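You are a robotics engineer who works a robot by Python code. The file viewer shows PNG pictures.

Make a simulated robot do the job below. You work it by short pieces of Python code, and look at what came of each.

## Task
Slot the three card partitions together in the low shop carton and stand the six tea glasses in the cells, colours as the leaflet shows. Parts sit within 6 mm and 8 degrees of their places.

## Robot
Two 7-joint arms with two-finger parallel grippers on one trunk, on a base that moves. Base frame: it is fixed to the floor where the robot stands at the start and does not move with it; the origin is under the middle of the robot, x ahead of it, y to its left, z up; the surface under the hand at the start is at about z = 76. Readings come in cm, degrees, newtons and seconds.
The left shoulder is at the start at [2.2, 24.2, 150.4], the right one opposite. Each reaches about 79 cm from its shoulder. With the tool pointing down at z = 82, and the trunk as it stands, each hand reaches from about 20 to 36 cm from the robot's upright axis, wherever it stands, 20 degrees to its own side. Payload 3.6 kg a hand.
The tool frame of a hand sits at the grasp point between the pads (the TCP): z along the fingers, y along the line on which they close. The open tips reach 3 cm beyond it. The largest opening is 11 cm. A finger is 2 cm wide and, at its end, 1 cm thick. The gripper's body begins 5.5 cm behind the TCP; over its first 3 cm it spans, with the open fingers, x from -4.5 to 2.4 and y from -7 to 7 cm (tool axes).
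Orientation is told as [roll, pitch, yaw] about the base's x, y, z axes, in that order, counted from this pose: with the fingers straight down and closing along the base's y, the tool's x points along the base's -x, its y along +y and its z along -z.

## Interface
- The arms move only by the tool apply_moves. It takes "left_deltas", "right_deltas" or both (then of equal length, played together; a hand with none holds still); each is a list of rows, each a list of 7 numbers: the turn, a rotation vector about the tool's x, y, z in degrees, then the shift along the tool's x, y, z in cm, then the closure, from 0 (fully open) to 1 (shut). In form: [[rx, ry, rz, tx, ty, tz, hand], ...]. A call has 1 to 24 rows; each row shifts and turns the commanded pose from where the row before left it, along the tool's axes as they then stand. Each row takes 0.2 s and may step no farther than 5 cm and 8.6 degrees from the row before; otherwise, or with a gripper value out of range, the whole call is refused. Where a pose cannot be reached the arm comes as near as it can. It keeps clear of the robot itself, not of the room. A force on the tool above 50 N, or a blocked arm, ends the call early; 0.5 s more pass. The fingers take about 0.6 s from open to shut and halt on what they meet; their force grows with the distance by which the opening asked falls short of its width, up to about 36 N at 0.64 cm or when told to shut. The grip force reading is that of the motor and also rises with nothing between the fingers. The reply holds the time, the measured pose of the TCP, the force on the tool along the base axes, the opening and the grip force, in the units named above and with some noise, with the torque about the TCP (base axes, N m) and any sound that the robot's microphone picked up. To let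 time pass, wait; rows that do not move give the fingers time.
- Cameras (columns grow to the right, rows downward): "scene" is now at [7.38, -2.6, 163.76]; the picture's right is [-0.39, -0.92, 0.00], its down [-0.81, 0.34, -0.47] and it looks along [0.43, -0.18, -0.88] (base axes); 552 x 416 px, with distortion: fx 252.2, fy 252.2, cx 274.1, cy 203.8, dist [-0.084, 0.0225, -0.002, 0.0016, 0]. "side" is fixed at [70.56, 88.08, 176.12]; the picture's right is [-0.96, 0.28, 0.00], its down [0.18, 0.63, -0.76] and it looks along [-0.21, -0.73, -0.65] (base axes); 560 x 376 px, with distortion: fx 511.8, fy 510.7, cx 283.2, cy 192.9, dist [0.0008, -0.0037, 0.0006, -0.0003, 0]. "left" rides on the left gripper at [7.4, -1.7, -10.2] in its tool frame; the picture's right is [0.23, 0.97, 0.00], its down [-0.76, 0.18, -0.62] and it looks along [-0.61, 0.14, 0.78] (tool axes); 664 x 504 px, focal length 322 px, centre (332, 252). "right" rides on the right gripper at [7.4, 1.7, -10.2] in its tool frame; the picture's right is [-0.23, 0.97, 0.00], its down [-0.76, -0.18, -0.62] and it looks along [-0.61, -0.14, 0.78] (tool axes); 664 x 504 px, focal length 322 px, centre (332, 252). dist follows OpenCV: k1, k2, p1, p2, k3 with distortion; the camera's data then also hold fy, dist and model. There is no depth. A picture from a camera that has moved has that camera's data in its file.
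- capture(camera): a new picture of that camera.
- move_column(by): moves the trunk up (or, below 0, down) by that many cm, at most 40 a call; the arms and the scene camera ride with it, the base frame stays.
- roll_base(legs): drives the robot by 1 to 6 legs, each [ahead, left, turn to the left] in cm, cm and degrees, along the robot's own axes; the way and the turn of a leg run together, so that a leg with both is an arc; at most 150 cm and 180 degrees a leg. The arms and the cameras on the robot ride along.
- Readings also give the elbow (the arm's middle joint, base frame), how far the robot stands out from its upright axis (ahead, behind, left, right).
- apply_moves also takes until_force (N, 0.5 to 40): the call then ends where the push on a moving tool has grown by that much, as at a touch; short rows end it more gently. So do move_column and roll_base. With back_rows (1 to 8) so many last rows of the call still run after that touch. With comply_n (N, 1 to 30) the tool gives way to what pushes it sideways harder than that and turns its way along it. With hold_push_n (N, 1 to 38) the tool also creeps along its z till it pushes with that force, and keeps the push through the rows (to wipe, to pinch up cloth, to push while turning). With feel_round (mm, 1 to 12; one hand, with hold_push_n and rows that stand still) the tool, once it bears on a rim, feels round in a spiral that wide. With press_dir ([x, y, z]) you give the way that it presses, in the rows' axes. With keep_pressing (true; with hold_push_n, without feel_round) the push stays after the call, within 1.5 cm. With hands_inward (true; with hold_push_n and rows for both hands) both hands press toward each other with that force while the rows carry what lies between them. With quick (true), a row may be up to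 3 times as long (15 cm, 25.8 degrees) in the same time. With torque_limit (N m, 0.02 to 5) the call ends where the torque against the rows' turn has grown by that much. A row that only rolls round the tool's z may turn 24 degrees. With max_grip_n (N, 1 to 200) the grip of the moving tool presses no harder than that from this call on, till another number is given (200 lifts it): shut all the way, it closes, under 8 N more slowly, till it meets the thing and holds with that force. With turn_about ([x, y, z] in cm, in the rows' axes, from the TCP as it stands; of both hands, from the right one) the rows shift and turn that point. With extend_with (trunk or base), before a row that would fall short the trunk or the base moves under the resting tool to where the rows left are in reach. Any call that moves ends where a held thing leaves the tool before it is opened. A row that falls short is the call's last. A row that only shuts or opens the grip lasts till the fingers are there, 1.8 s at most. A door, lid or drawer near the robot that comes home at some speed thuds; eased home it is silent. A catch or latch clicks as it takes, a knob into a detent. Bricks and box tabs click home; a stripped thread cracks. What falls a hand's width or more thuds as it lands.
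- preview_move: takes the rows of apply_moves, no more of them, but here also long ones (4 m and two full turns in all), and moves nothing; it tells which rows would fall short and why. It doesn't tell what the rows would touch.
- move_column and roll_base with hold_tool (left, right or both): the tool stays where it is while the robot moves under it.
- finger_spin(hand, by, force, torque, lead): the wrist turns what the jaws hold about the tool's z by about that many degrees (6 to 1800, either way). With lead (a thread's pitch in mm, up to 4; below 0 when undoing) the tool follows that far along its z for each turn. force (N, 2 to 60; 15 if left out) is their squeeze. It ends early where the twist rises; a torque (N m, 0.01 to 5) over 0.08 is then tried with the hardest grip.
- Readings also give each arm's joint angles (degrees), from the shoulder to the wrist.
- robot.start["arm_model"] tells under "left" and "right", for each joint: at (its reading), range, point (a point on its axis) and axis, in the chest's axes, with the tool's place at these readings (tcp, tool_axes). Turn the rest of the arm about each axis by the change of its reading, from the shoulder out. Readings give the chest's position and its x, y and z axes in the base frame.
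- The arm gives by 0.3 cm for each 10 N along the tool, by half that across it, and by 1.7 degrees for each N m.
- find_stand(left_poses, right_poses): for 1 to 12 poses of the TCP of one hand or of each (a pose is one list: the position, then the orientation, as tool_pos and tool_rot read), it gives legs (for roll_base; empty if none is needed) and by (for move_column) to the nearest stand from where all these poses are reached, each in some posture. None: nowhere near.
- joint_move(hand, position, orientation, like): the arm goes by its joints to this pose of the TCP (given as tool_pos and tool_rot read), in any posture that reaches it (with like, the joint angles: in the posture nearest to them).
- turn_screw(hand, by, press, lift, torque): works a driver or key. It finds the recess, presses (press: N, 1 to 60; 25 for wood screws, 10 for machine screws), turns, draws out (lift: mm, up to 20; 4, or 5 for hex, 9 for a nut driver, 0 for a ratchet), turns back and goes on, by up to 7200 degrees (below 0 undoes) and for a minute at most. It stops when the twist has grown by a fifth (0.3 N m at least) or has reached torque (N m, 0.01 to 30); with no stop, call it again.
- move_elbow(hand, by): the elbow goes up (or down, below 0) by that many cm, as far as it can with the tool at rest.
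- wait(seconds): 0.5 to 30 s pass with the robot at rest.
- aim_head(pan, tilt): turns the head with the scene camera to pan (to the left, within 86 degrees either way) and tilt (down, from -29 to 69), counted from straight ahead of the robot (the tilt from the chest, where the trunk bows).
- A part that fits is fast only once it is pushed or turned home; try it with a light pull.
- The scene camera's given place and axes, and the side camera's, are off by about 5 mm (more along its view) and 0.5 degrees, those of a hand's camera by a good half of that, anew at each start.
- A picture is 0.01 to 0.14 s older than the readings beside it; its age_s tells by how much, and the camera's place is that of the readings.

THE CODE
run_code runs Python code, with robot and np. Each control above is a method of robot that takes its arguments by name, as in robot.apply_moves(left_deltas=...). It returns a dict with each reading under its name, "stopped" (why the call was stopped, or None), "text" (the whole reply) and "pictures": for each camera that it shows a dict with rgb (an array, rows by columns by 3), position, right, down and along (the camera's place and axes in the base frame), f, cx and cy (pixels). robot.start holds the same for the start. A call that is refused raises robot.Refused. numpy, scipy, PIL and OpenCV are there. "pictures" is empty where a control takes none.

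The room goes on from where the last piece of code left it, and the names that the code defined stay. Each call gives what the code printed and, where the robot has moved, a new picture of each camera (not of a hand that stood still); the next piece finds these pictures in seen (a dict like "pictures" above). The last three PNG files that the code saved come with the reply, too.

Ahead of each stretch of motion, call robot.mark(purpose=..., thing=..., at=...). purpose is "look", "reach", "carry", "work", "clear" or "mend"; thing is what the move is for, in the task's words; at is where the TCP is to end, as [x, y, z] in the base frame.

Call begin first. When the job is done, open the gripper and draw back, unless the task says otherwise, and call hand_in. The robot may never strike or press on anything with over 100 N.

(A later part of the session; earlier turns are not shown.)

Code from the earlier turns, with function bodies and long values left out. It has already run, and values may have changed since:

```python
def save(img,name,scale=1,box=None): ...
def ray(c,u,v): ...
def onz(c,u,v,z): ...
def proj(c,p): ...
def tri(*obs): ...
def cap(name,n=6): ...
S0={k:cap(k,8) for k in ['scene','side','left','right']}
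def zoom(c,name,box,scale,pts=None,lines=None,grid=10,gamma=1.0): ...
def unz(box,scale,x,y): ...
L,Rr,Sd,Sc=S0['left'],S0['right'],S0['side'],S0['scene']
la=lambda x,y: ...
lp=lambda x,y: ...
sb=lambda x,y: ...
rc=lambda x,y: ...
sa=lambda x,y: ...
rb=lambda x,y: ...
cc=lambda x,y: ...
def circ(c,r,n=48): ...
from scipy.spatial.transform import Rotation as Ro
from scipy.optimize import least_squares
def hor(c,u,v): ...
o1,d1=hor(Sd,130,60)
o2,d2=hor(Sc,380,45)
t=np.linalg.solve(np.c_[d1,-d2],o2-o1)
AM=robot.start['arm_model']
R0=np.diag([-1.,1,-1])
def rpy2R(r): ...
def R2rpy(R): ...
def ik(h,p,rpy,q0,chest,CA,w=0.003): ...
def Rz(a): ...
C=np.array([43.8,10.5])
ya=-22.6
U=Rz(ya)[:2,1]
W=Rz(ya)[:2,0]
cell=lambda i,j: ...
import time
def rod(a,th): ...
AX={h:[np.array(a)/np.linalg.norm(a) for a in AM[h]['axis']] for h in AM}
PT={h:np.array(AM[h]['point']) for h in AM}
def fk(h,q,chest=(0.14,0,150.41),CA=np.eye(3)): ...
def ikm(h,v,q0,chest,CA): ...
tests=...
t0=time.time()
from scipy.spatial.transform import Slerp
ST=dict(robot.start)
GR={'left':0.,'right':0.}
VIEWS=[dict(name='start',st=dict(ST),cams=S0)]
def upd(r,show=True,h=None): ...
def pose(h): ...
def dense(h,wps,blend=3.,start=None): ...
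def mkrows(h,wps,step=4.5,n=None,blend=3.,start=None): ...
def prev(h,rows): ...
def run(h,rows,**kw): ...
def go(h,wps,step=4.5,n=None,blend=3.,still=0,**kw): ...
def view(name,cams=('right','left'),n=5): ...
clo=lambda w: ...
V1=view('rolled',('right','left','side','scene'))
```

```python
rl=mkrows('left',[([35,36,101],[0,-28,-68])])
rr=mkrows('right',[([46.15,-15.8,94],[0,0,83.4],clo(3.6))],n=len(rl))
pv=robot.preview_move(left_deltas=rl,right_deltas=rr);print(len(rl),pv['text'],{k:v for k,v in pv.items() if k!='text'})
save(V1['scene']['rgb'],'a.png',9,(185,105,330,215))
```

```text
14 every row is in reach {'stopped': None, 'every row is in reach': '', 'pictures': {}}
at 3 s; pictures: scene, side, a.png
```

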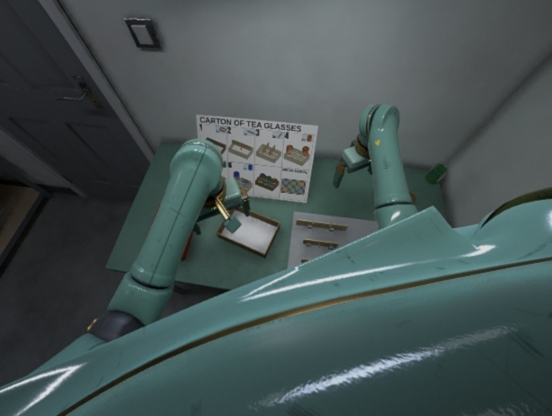

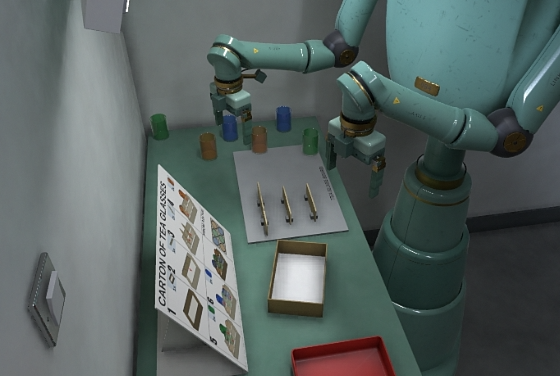

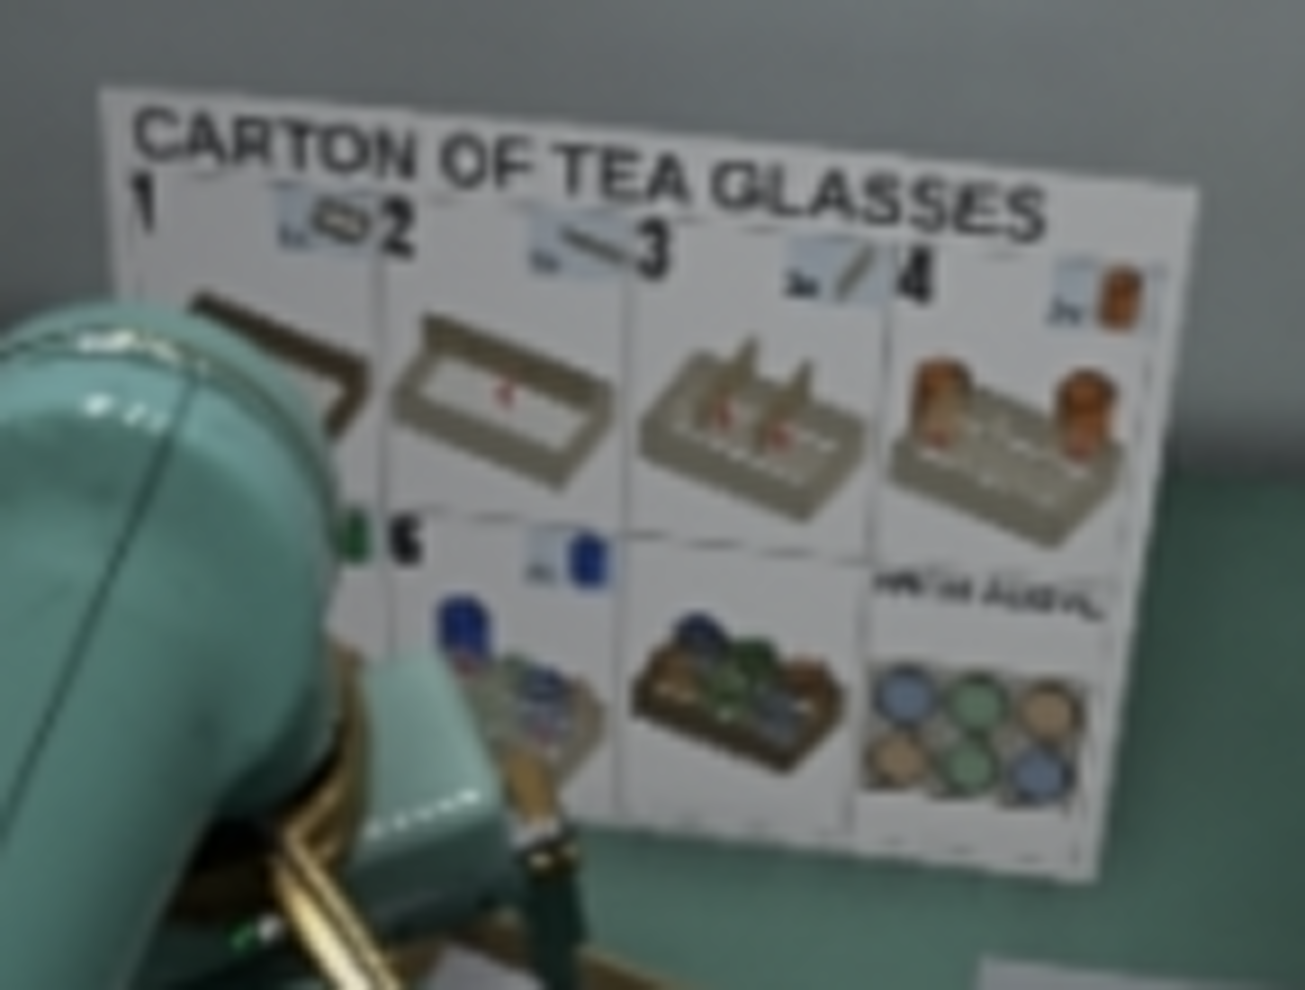

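```python
r=upd(robot.apply_moves(left_deltas=rl,right_deltas=rr));GR['right']=rr[-1][6]
V2=view('above_long_high')
if not r['stopped']:
    r=upd(robot.move_column(by=-22,hold_tool='both'))
V3=view('above_long')
```

```text
time: 6.4
left_tool_pos: [34.95, 36.0, 100.97]
left_tool_rot: [0.0, -28.1, -68.0]
left_force: [0.0, 0.0, 0.2]
left_moment: [0.0, -0.01, -0.04]
left_width: 11.0
left_gripper_force: 0.0
left_joint angles: [30.0, 24.3, -37.1, 62.2, 90.0, -85.5, -57.3]
left_elbow: [4.29, 39.23, 126.21]
right_tool_pos: [46.17, -15.7, 93.95]
right_tool_rot: [0.0, 0.1, 83.4]
right_force: [0.1, 0.9, -0.1]
right_moment: [-0.02, -0.01, 0.0]
right_width: 3.51
right_gripper_force: 0.0
right_joint angles: [4.2, -0.2, 14.9, 79.5, 148.0, 100.1, 75.2]
right_elbow: [18.26, -20.25, 119.57]
left joints allow a turn about the tool's z of: [110.0, -230.0]
right joints allow a turn about the tool's z of: [30.0, -260.0]
trunk travel left (down, up): [-61.7, 14.6]
robot x, y, heading: [1.89, -0.82, 24.1]
stands out: [52.4, 30.1, 42.9, 39.8]
chest position: [1.77, -0.48, 150.35]
chest axes: [[0.913, 0.4079, -0.0056], [-0.4079, 0.913, 0.0], [0.0051, 0.0023, 1.0]]
head pan, tilt: [-23.0, 62.0]
time: 10.2
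left_tool_pos: [34.96, 36.03, 101.03]
left_tool_rot: [0.0, -28.1, -68.0]
left_force: [-0.3, 0.8, -0.4]
left_moment: [0.02, 0.02, 0.01]
left_width: 11.0
left_gripper_force: 0.0
left_joint angles: [44.0, 42.7, -38.4, 101.7, 114.6, -108.8, -16.3]
left_elbow: [3.64, 48.67, 111.11]
right_tool_pos: [46.23, -15.7, 94.08]
right_tool_rot: [-0.1, 0.1, 83.4]
right_force: [0.4, 0.0, 0.0]
right_moment: [-0.01, -0.01, 0.04]
right_width: 3.51
right_gripper_force: 0.1
right_joint angles: [7.7, 31.3, -4.3, 122.0, 142.1, 163.6, 68.6]
right_elbow: [26.46, -33.67, 101.58]
trunk travel left (down, up): [-39.7, 36.6]
robot x, y, heading: [1.89, -0.82, 24.1]
stands out: [52.5, 30.1, 51.9, 47.3]
chest position: [4.2, 0.54, 128.25]
chest axes: [[0.9105, 0.4067, -0.075], [-0.4079, 0.913, 0.0], [0.0685, 0.0306, 0.9972]]
head pan, tilt: [-23.0, 62.0]
at 10 s; pictures: scene, right, left, side
```

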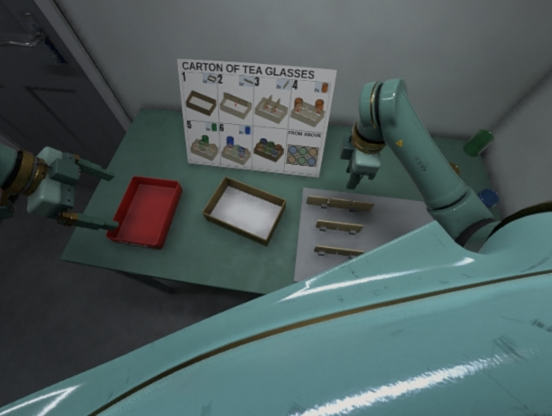

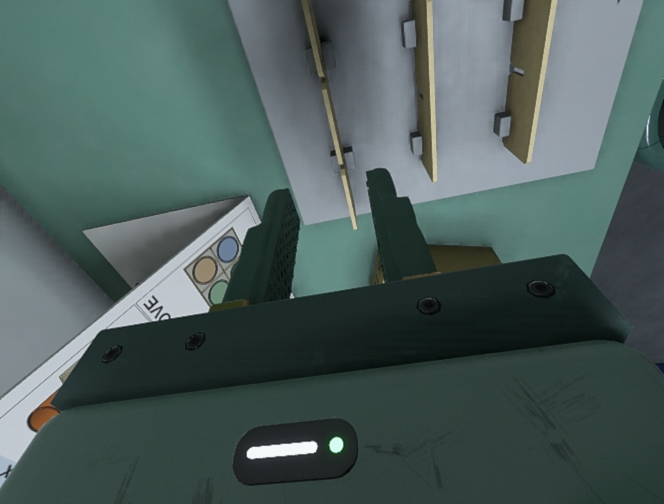

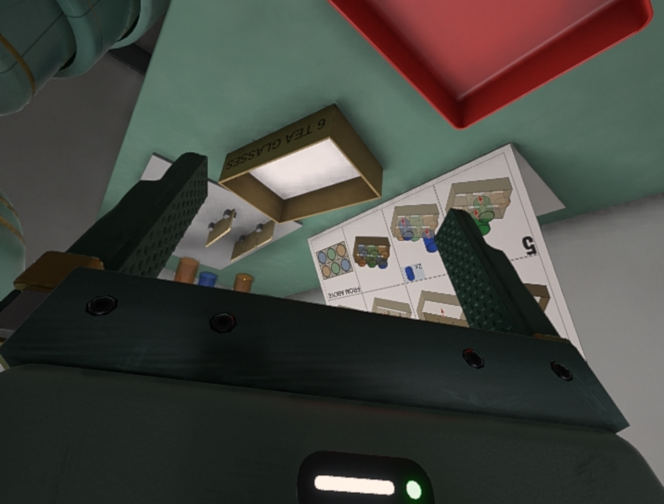

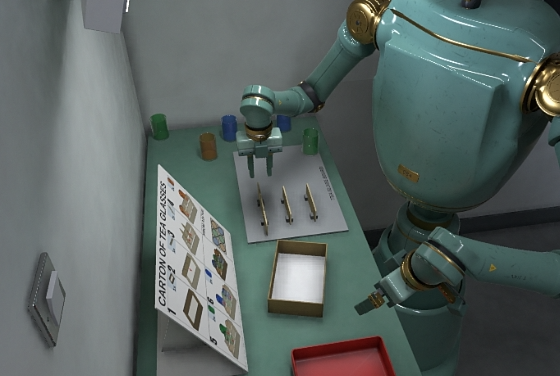

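```python
V3.update({k:cap(k,5) for k in ['scene']})
zoom(V3['right'],'a.png',(280,0,460,240),6)
zoom(V3['right'],'b.png',(470,0,620,190),7)
zoom(V1['right'],'c.png',(300,0,560,160),6)
```

```text
at 10 s; pictures: a.png, b.png, c.png
```

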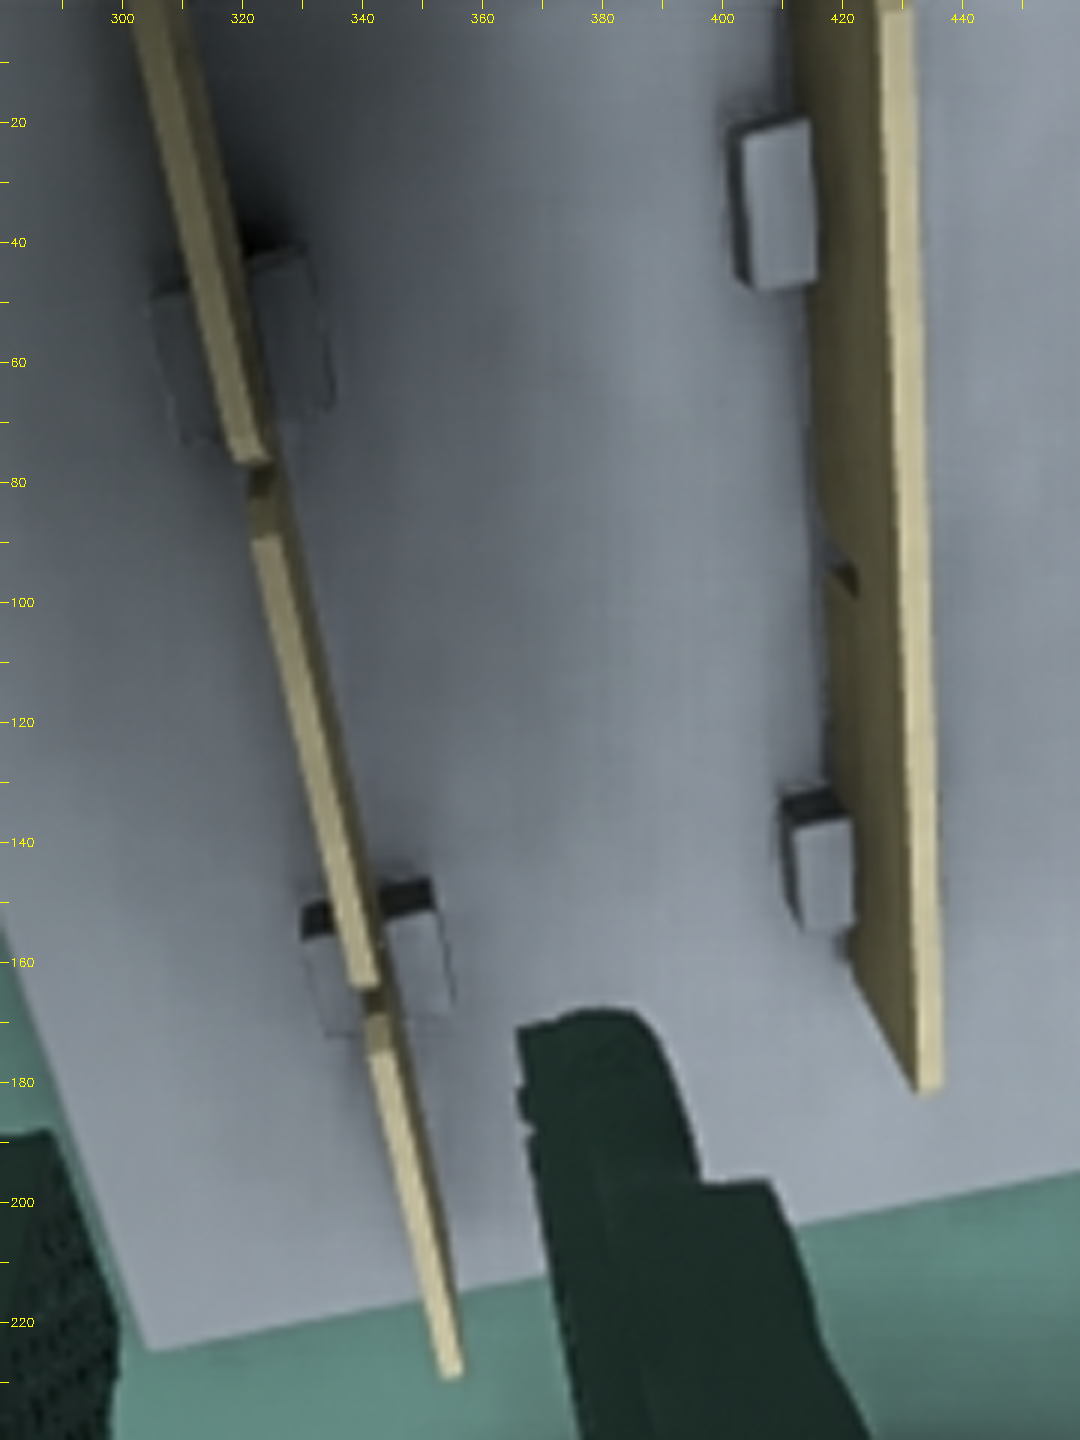

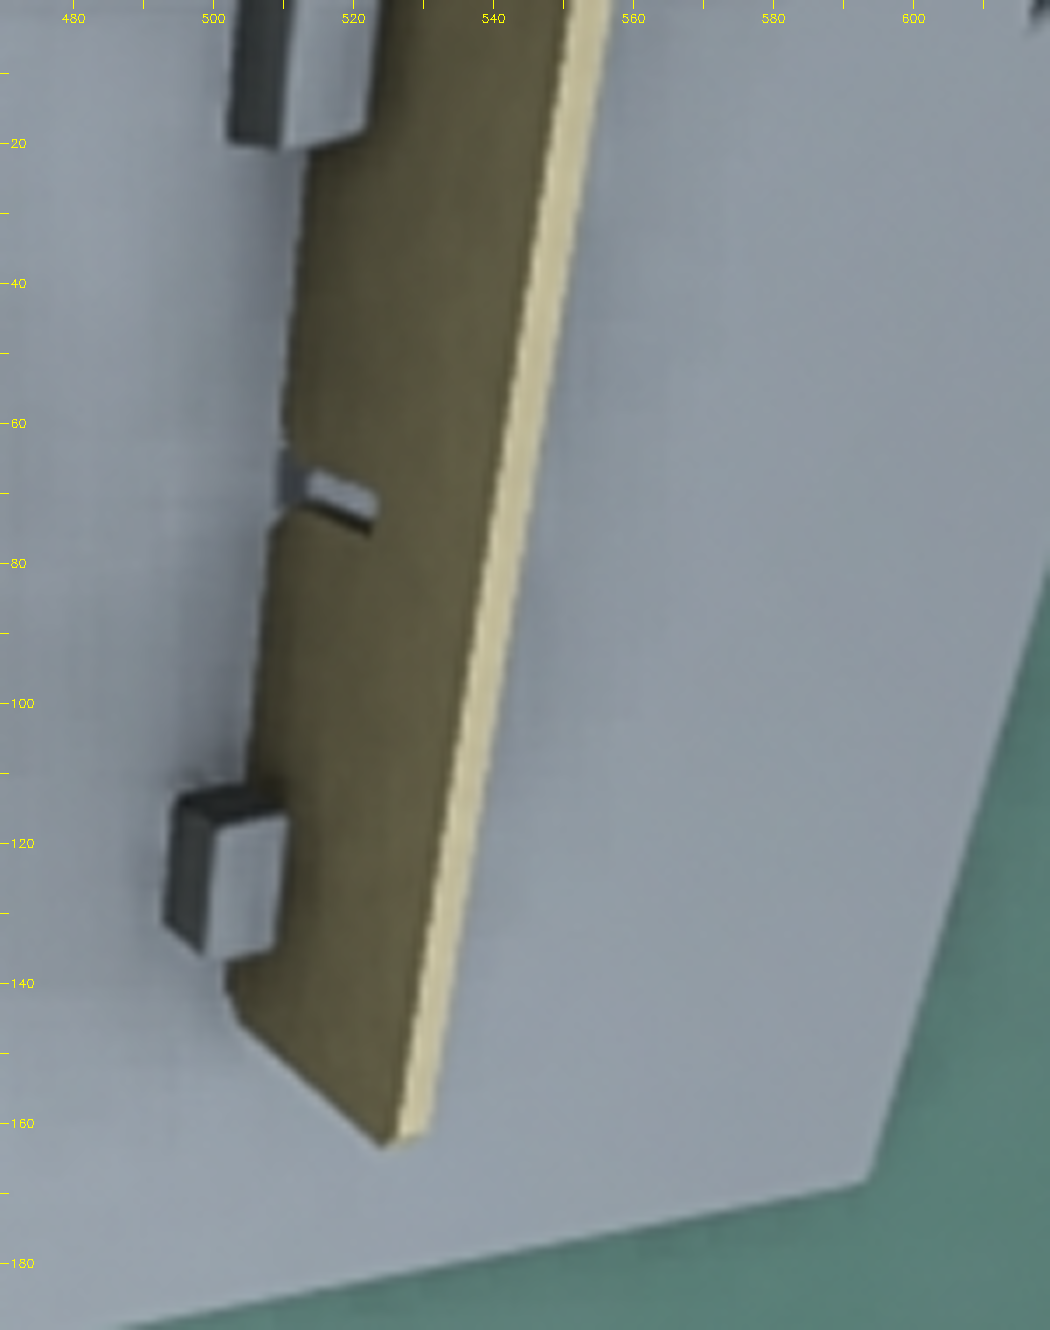

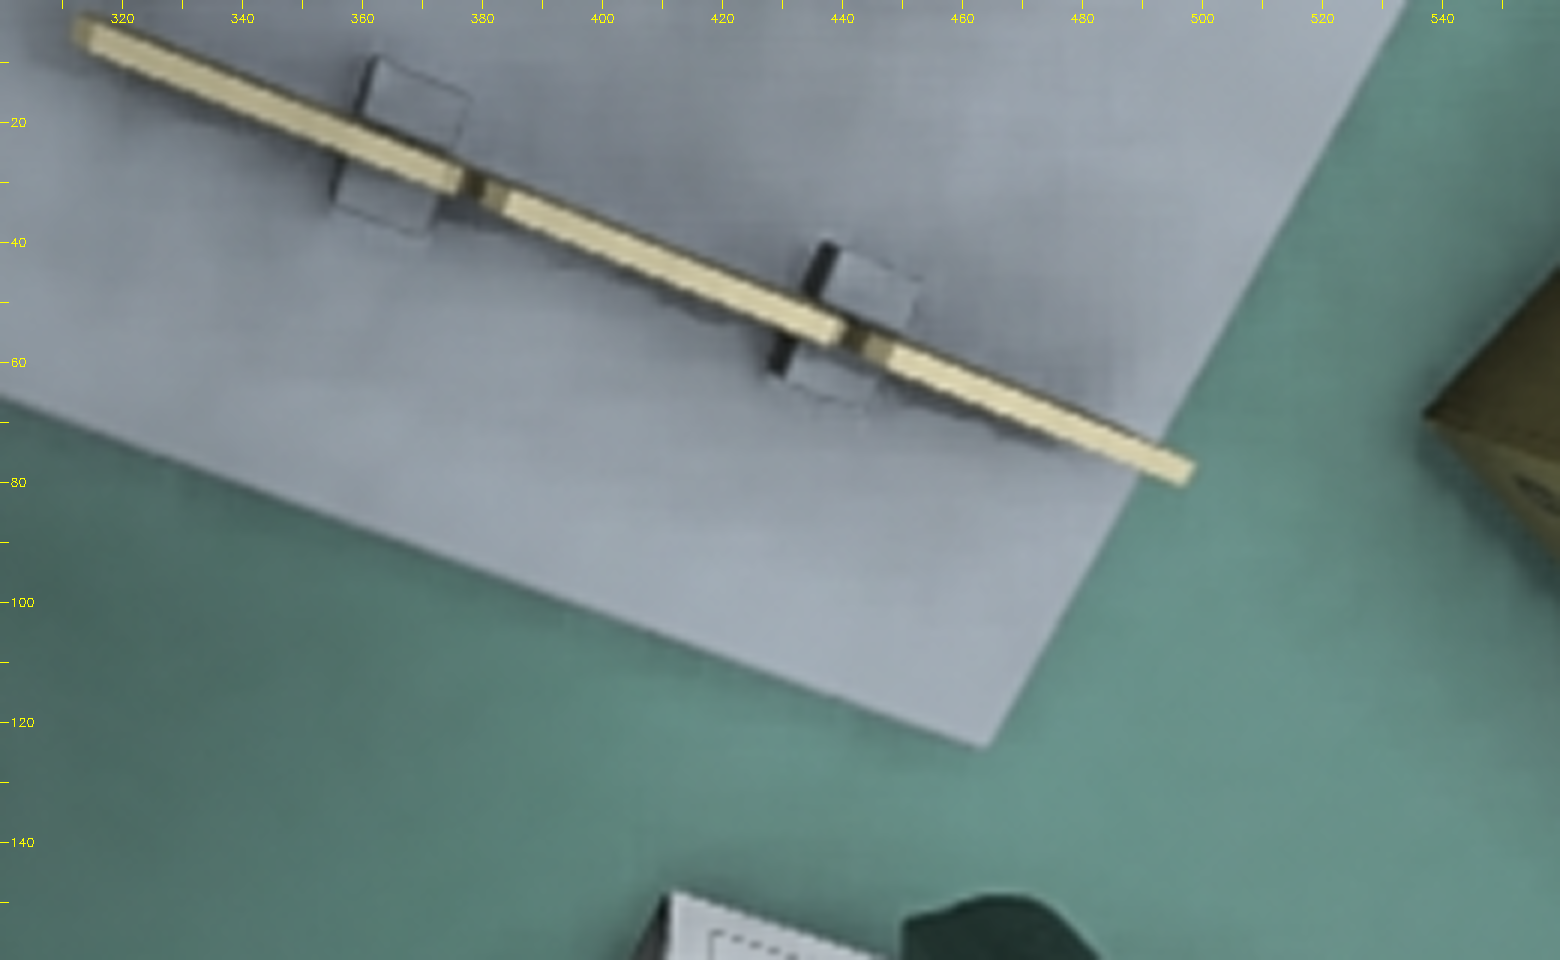

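```python
zoom(V1['left'],'a.png',(60,0,360,230),5,gamma=.8)
zoom(V3['left'],'b.png',(140,90,400,270),6,gamma=.8)
zoom(V3['scene'],'c.png',(190,160,390,290),7,gamma=.8)
```

```text
at 10 s; pictures: a.png, b.png, c.png
```

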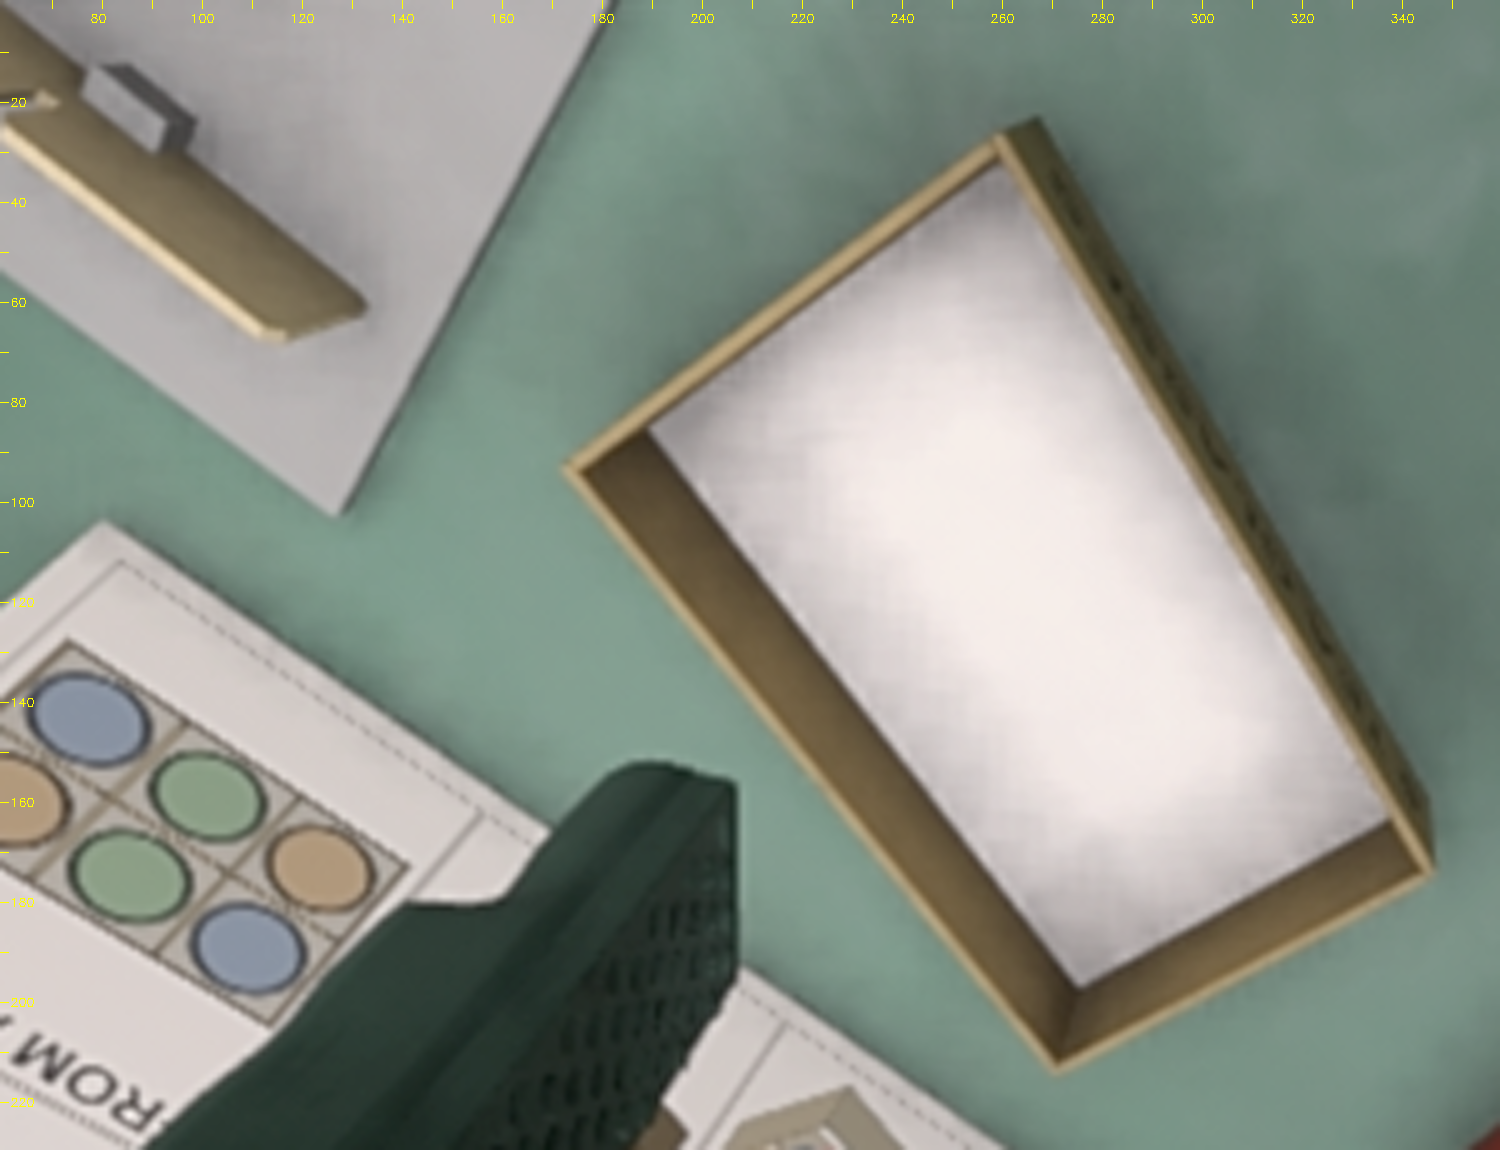

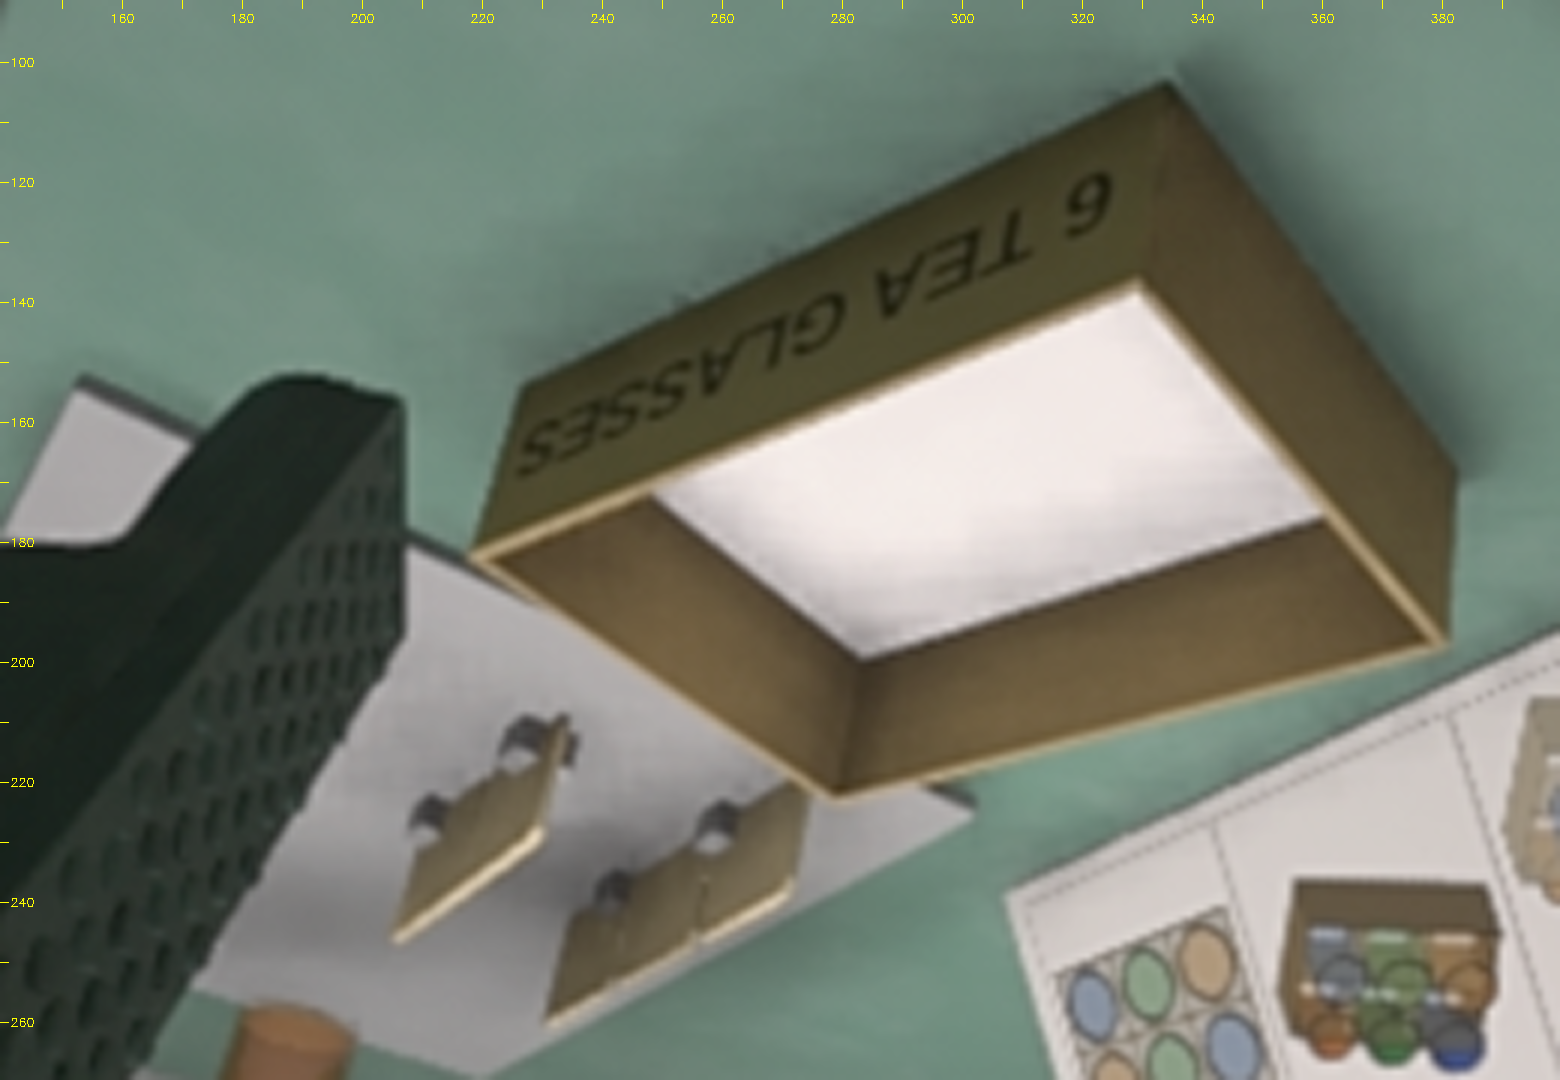

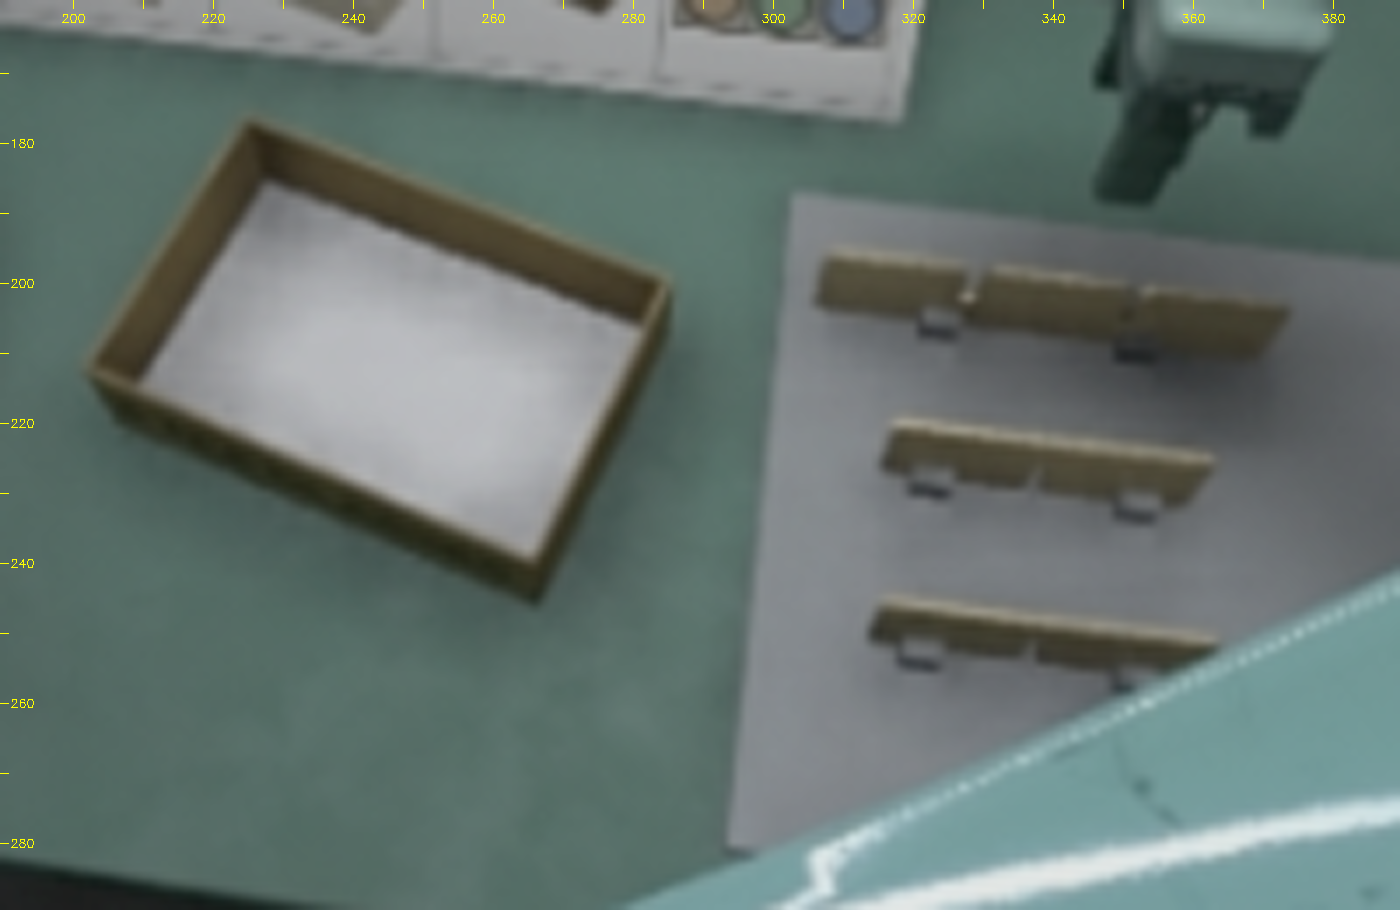

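```python
CAM={'L0':('left',S0['left']),'R0':('right',S0['right']),'D0':('side',S0['side']),'L1':('left',V1['left']),'R1':('right',V1['right']),'L3':('left',V3['left']),'R3':('right',V3['right']),'C3':('scene',V3['scene'])}
OBS=[]
def add(cam,box,sc,**pts):
    for k,(x,y) in pts.items(): OBS.append((cam,k,np.array(unz(box,sc,x,y))))
add('L0',(300,65),6,tFR=(437,110),tBR=(63,622),tBL=(678,1030),tFL=(1082,658),gFR=(413,61),gBR=(75,540),fBL=(643,922))
add('L0',(100,0),6,bBL=(1026,1137),L0=(116,727),L2=(438,833),L3=(697,916),L4=(742,932),L5=(982,1008),A0=(277,416),A1=(907,645),B1=(988,249))
add('D0',(235,170),8,tFR=(742,590),tBR=(338,557),tBL=(262,1037),tFL=(708,1072),gFL=(700,1178),gBL=(265,1139),bBL=(104,582),bFL=(909,479))
add('D0',(140,95),7,bBR=(651,398))
add('R0',(454,0),6,bBL=(1042,929),L0=(208,857),L2=(580,815),L4=(960,774),A0=(512,379))
add('R0',(40,0),4,bBR=(1010,757))
add('R3',(280,0),6,bBL=(148,1352),L1=(252,461),L2=(265,538),L3=(365,987),L4=(379,1048),L5=(452,1378),A1=(930,1091))
add('R3',(470,0),7,bFL=(867,1182),B1=(413,1134))
add('R1',(300,0),6,bBL=(988,749),L0=(92,37),L1=(459,182),L2=(506,201),L3=(838,333),L4=(891,355),L5=(1190,474),leaf=(672,891),gBR=(1423,413))
add('L1',(60,0),5,tFR=(1001,133),tBR=(562,466),tBL=(1056,1075),tFL=(1435,874),gFR=(1038,116),fBL=(1081,988),bBL=(336,517),leaf=(104,519),L5=(264,335))
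add('L3',(140,90),6,tFR=(468,554),tBR=(832,802),tBL=(1450,646),tFL=(1141,277),gFR=(523,386),gFL=(1169,78),gBL=(1458,470),fBR=(863,660),bBL=(975,815),bFL=(76,387),leaf=(1004,895))
add('C3',(190,160),7,tFR=(539,565),tBR=(671,282),tBL=(249,116),tFL=(86,371),gFR=(539,605),fBL=(268,178),bBL=(792,192),bFL=(727,848),leaf=(903,123))
PAR=dict(cx=43.8,cy=10.5,cyaw=-22.6,ca=9.6,cb=6.45,czt=80.8,zt=75.8,czf=76.1,bx=36.4,by=-25.4,byaw=-6.7,ba=21,bb=14,bz=76.2,lx=46.15,ly=-15.8,lyaw=-6.7,lz=80.7,le=9.0,ls=3.17,lm=.5,ax=39.1,ay=-15,ayaw=-6.7,se=5.8,sx=32.1,sy=-14.5,fx=56.7,fy=-11,fz=76.1)
def model(p):
    M={};Rc=Rz(p['cyaw'])
    for n,(j,i) in dict(FR=(-1,-1),BR=(1,-1),BL=(1,1),FL=(-1,1)).items():
        M['t'+n]=Rc@[j*p['cb'],i*p['ca'],0]+[p['cx'],p['cy'],p['czt']]
        M['g'+n]=Rc@[j*p['cb'],i*p['ca'],0]+[p['cx'],p['cy'],p['zt']]
        M['f'+n]=Rc@[j*(p['cb']-.3),i*(p['ca']-.3),0]+[p['cx'],p['cy'],p['czf']]
        M['b'+n]=Rz(p['byaw'])@[j*p['bb'],i*p['ba'],0]+[p['bx'],p['by'],p['bz']]
    Rl=Rz(p['lyaw'])
    for k,s in enumerate([-p['le'],-p['ls']-p['lm'],-p['ls']+p['lm'],p['ls']-p['lm'],p['ls']+p['lm'],p['le']]):
        M['L%d'%k]=Rl@[0,s,0]+[p['lx'],p['ly'],p['lz']]
    Ra=Rz(p['ayaw'])
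    for k,s in enumerate([-p['se'],p['se']]):
        M['A%d'%k]=Ra@[0,s,0]+[p['ax'],p['ay'],p['lz']]
        M['B%d'%k]=Ra@[0,s,0]+[p['sx'],p['sy'],p['lz']]
    M['leaf']=np.array([p['fx'],p['fy'],p['fz']])
    return M
def adj(c,e):
    B=np.c_[c['right'],c['down'],c['along']];B2=B@Ro.from_rotvec(np.radians(e[3:])).as_matrix()
    d=dict(c);d['position']=np.array(c['position'])+B@e[:3];d['right'],d['down'],d['along']=B2.T;return d
CN=['left','right','side','scene'];ERR={k:np.zeros(6) for k in CN}
def BA(verbose=True,extra=None):
    global PAR,ERR,VE
    ks=list(PAR);vs=list(CAM)
    def un(x):
        n=len(ks);return dict(zip(ks,x[:n])),{k:x[n+6*i:n+6*i+6] for i,k in enumerate(CN)},{k:x[n+24+6*i:n+30+6*i] for i,k in enumerate(vs)}
    def f(x):
        p,E,V=un(x);M=model(p);cs={k:adj(c,E[t]+V[k]) for k,(t,c) in CAM.items()}
        r=[(proj(cs[c],M[k])-uv)/.35 for c,k,uv in OBS]
        for k in CN: r.append(E[k]/(np.array([.25,.25,.3,.25,.25,.25]) if k in('left','right') else np.array([.45,.45,.7,.45,.45,.45])))
        for k in vs: r.append(V[k]/np.array([.03,.03,.03,.04,.04,.04]))
        if extra: r.append(extra(p,E,cs))
        return np.concatenate(r)
    s=least_squares(f,np.r_[[PAR[k] for k in ks],*[ERR[k] for k in CN],np.zeros(6*len(vs))],loss='soft_l1',f_scale=2)
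    PAR,ERR,VE=un(s.x);sd=np.sqrt(np.diag(np.linalg.pinv(s.jac.T@s.jac)));ps,es,_=un(sd)
    print('cost',s.cost,'n',len(s.fun)-len(s.x))
    print({k:(round(float(v),2),round(float(ps[k]),2)) for k,v in PAR.items()})
    for k in CN: print(k,ERR[k].round(2),es[k].round(2))
    for k in vs: print(k,VE[k].round(2),end=';')
    for i,(c,k,uv) in enumerate(OBS):
        e=s.fun[2*i:2*i+2]*.35
        if np.linalg.norm(e)>.6: print(c,k,e.round(2))
BA()
def cal(c,t): return adj(c,ERR[t])
def toolcam(c,st,h):
    p=np.array(st[h+'_tool_pos']);R=rpy2R(st[h+'_tool_rot']);d=dict(c);d['position']=R.T@(c['position']-p)
    for k in['right','down','along']: d[k]=R.T@c[k]
    return d
for h in ['right','left']:
    tc=toolcam(S0[h],robot.start,h);print(tc['position'])
    for c in [tc,cal(tc,h)]: print(h,proj(c,[[1,5.5,3],[1,-5.5,3],[-1,5.5,3],[-1,-5.5,3]]).round(1).tolist())
```

```text
cost 57.9818983906119 n 126
{'cx': (43.61, 0.04), 'cy': (10.6, 0.05), 'cyaw': (-22.5, 0.1), 'ca': (9.6, 0.02), 'cb': (6.43, 0.02), 'czt': (80.89, 0.15), 'zt': (75.89, 0.14), 'czf': (76.31, 0.15), 'bx': (36.44, 0.06), 'by': (-25.33, 0.06), 'byaw': (-6.44, 0.11), 'ba': (21.04, 0.04), 'bb': (13.97, 0.03), 'bz': (76.45, 0.15), 'lx': (46.11, 0.05), 'ly': (-15.73, 0.05), 'lyaw': (-6.55, 0.12), 'lz': (81.15, 0.15), 'le': (8.95, 0.02), 'ls': (3.12, 0.01), 'lm': (0.42, 0.01), 'ax': (39.13, 0.05), 'ay': (-14.95, 0.05), 'ayaw': (-6.61, 0.19), 'se': (5.82, 0.02), 'sx': (32.12, 0.05), 'sy': (-14.17, 0.08), 'fx': (56.64, 0.07), 'fy': (-10.95, 0.06), 'fz': (76.18, 0.16)}
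left [-0.18 -0.05 -0.03 -0.02  0.3  -0.15] [0.09 0.14 0.15 0.1  0.1  0.08]
right [ 0.09  0.32 -0.37 -0.11  0.05 -0.18] [0.08 0.14 0.14 0.16 0.13 0.1 ]
side [ 0.37  0.02 -0.32 -0.    0.03  0.03] [0.35 0.33 0.37 0.14 0.15 0.17]
scene [-0.18 -0.13  0.07 -0.28 -0.31 -0.25] [0.3  0.32 0.25 0.26 0.24 0.17]
L0 [-0.04  0.03 -0.   -0.04 -0.04 -0.02];R0 [-0.01 -0.01  0.01  0.   -0.03 -0.02];D0 [ 0.  0. -0. -0.  0.  0.];L1 [ 0.01 -0.01 -0.    0.01 -0.    0.01];R1 [ 0.   -0.03 -0.    0.03  0.01 -0.01];L3 [ 0.02 -0.02  0.01  0.02  0.05  0.  ];R3 [ 0.01  0.07 -0.02 -0.04  0.02  0.03];C3 [-0. -0.  0. -0. -0. -0.];L0 L4 [-0.64 -0.26]
L0 L5 [0.38 0.48]
L0 B1 [-1.21 -0.42]
R0 L0 [ 0.81 -0.4 ]
R3 L1 [-0.87 -0.74]
R3 B1 [-0.07  0.96]
R1 L0 [0.63 0.1 ]
R1 L1 [-0.61 -0.17]
R1 L4 [-0.77 -0.36]
C3 tBR [ 0.51 -0.36]
[  7.33   1.59 -10.3 ]
right [[454.8, 154.1], [216.1, 205.4], [454.6, 194.9], [233.5, 238.6]]
right [[449.7, 149.1], [216.9, 198.9], [449.7, 189.4], [233.8, 231.9]]
[  7.47204662  -1.73       -10.29305685]
left [[448.4, 209.2], [211.6, 158.7], [431.1, 242.0], [211.6, 199.0]]
left [[450.1, 210.7], [214.3, 159.6], [432.5, 243.2], [213.8, 199.7]]
at 10 s; pictures: none, as the robot has not moved
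```

```python
zoom(S0['right'],'a.png',(180,135,500,265),5,gamma=.5)
zoom(V1['right'],'a.png',(180,135,500,265),5,gamma=.5)
zoom(V3['left'],'b.png',(165,135,485,265),5,gamma=.5)
zoom(V3['right'],'c.png',(230,150,440,320),6,gamma=.5)
```

```text
at 10 s; pictures: a.png, b.png, c.png
```

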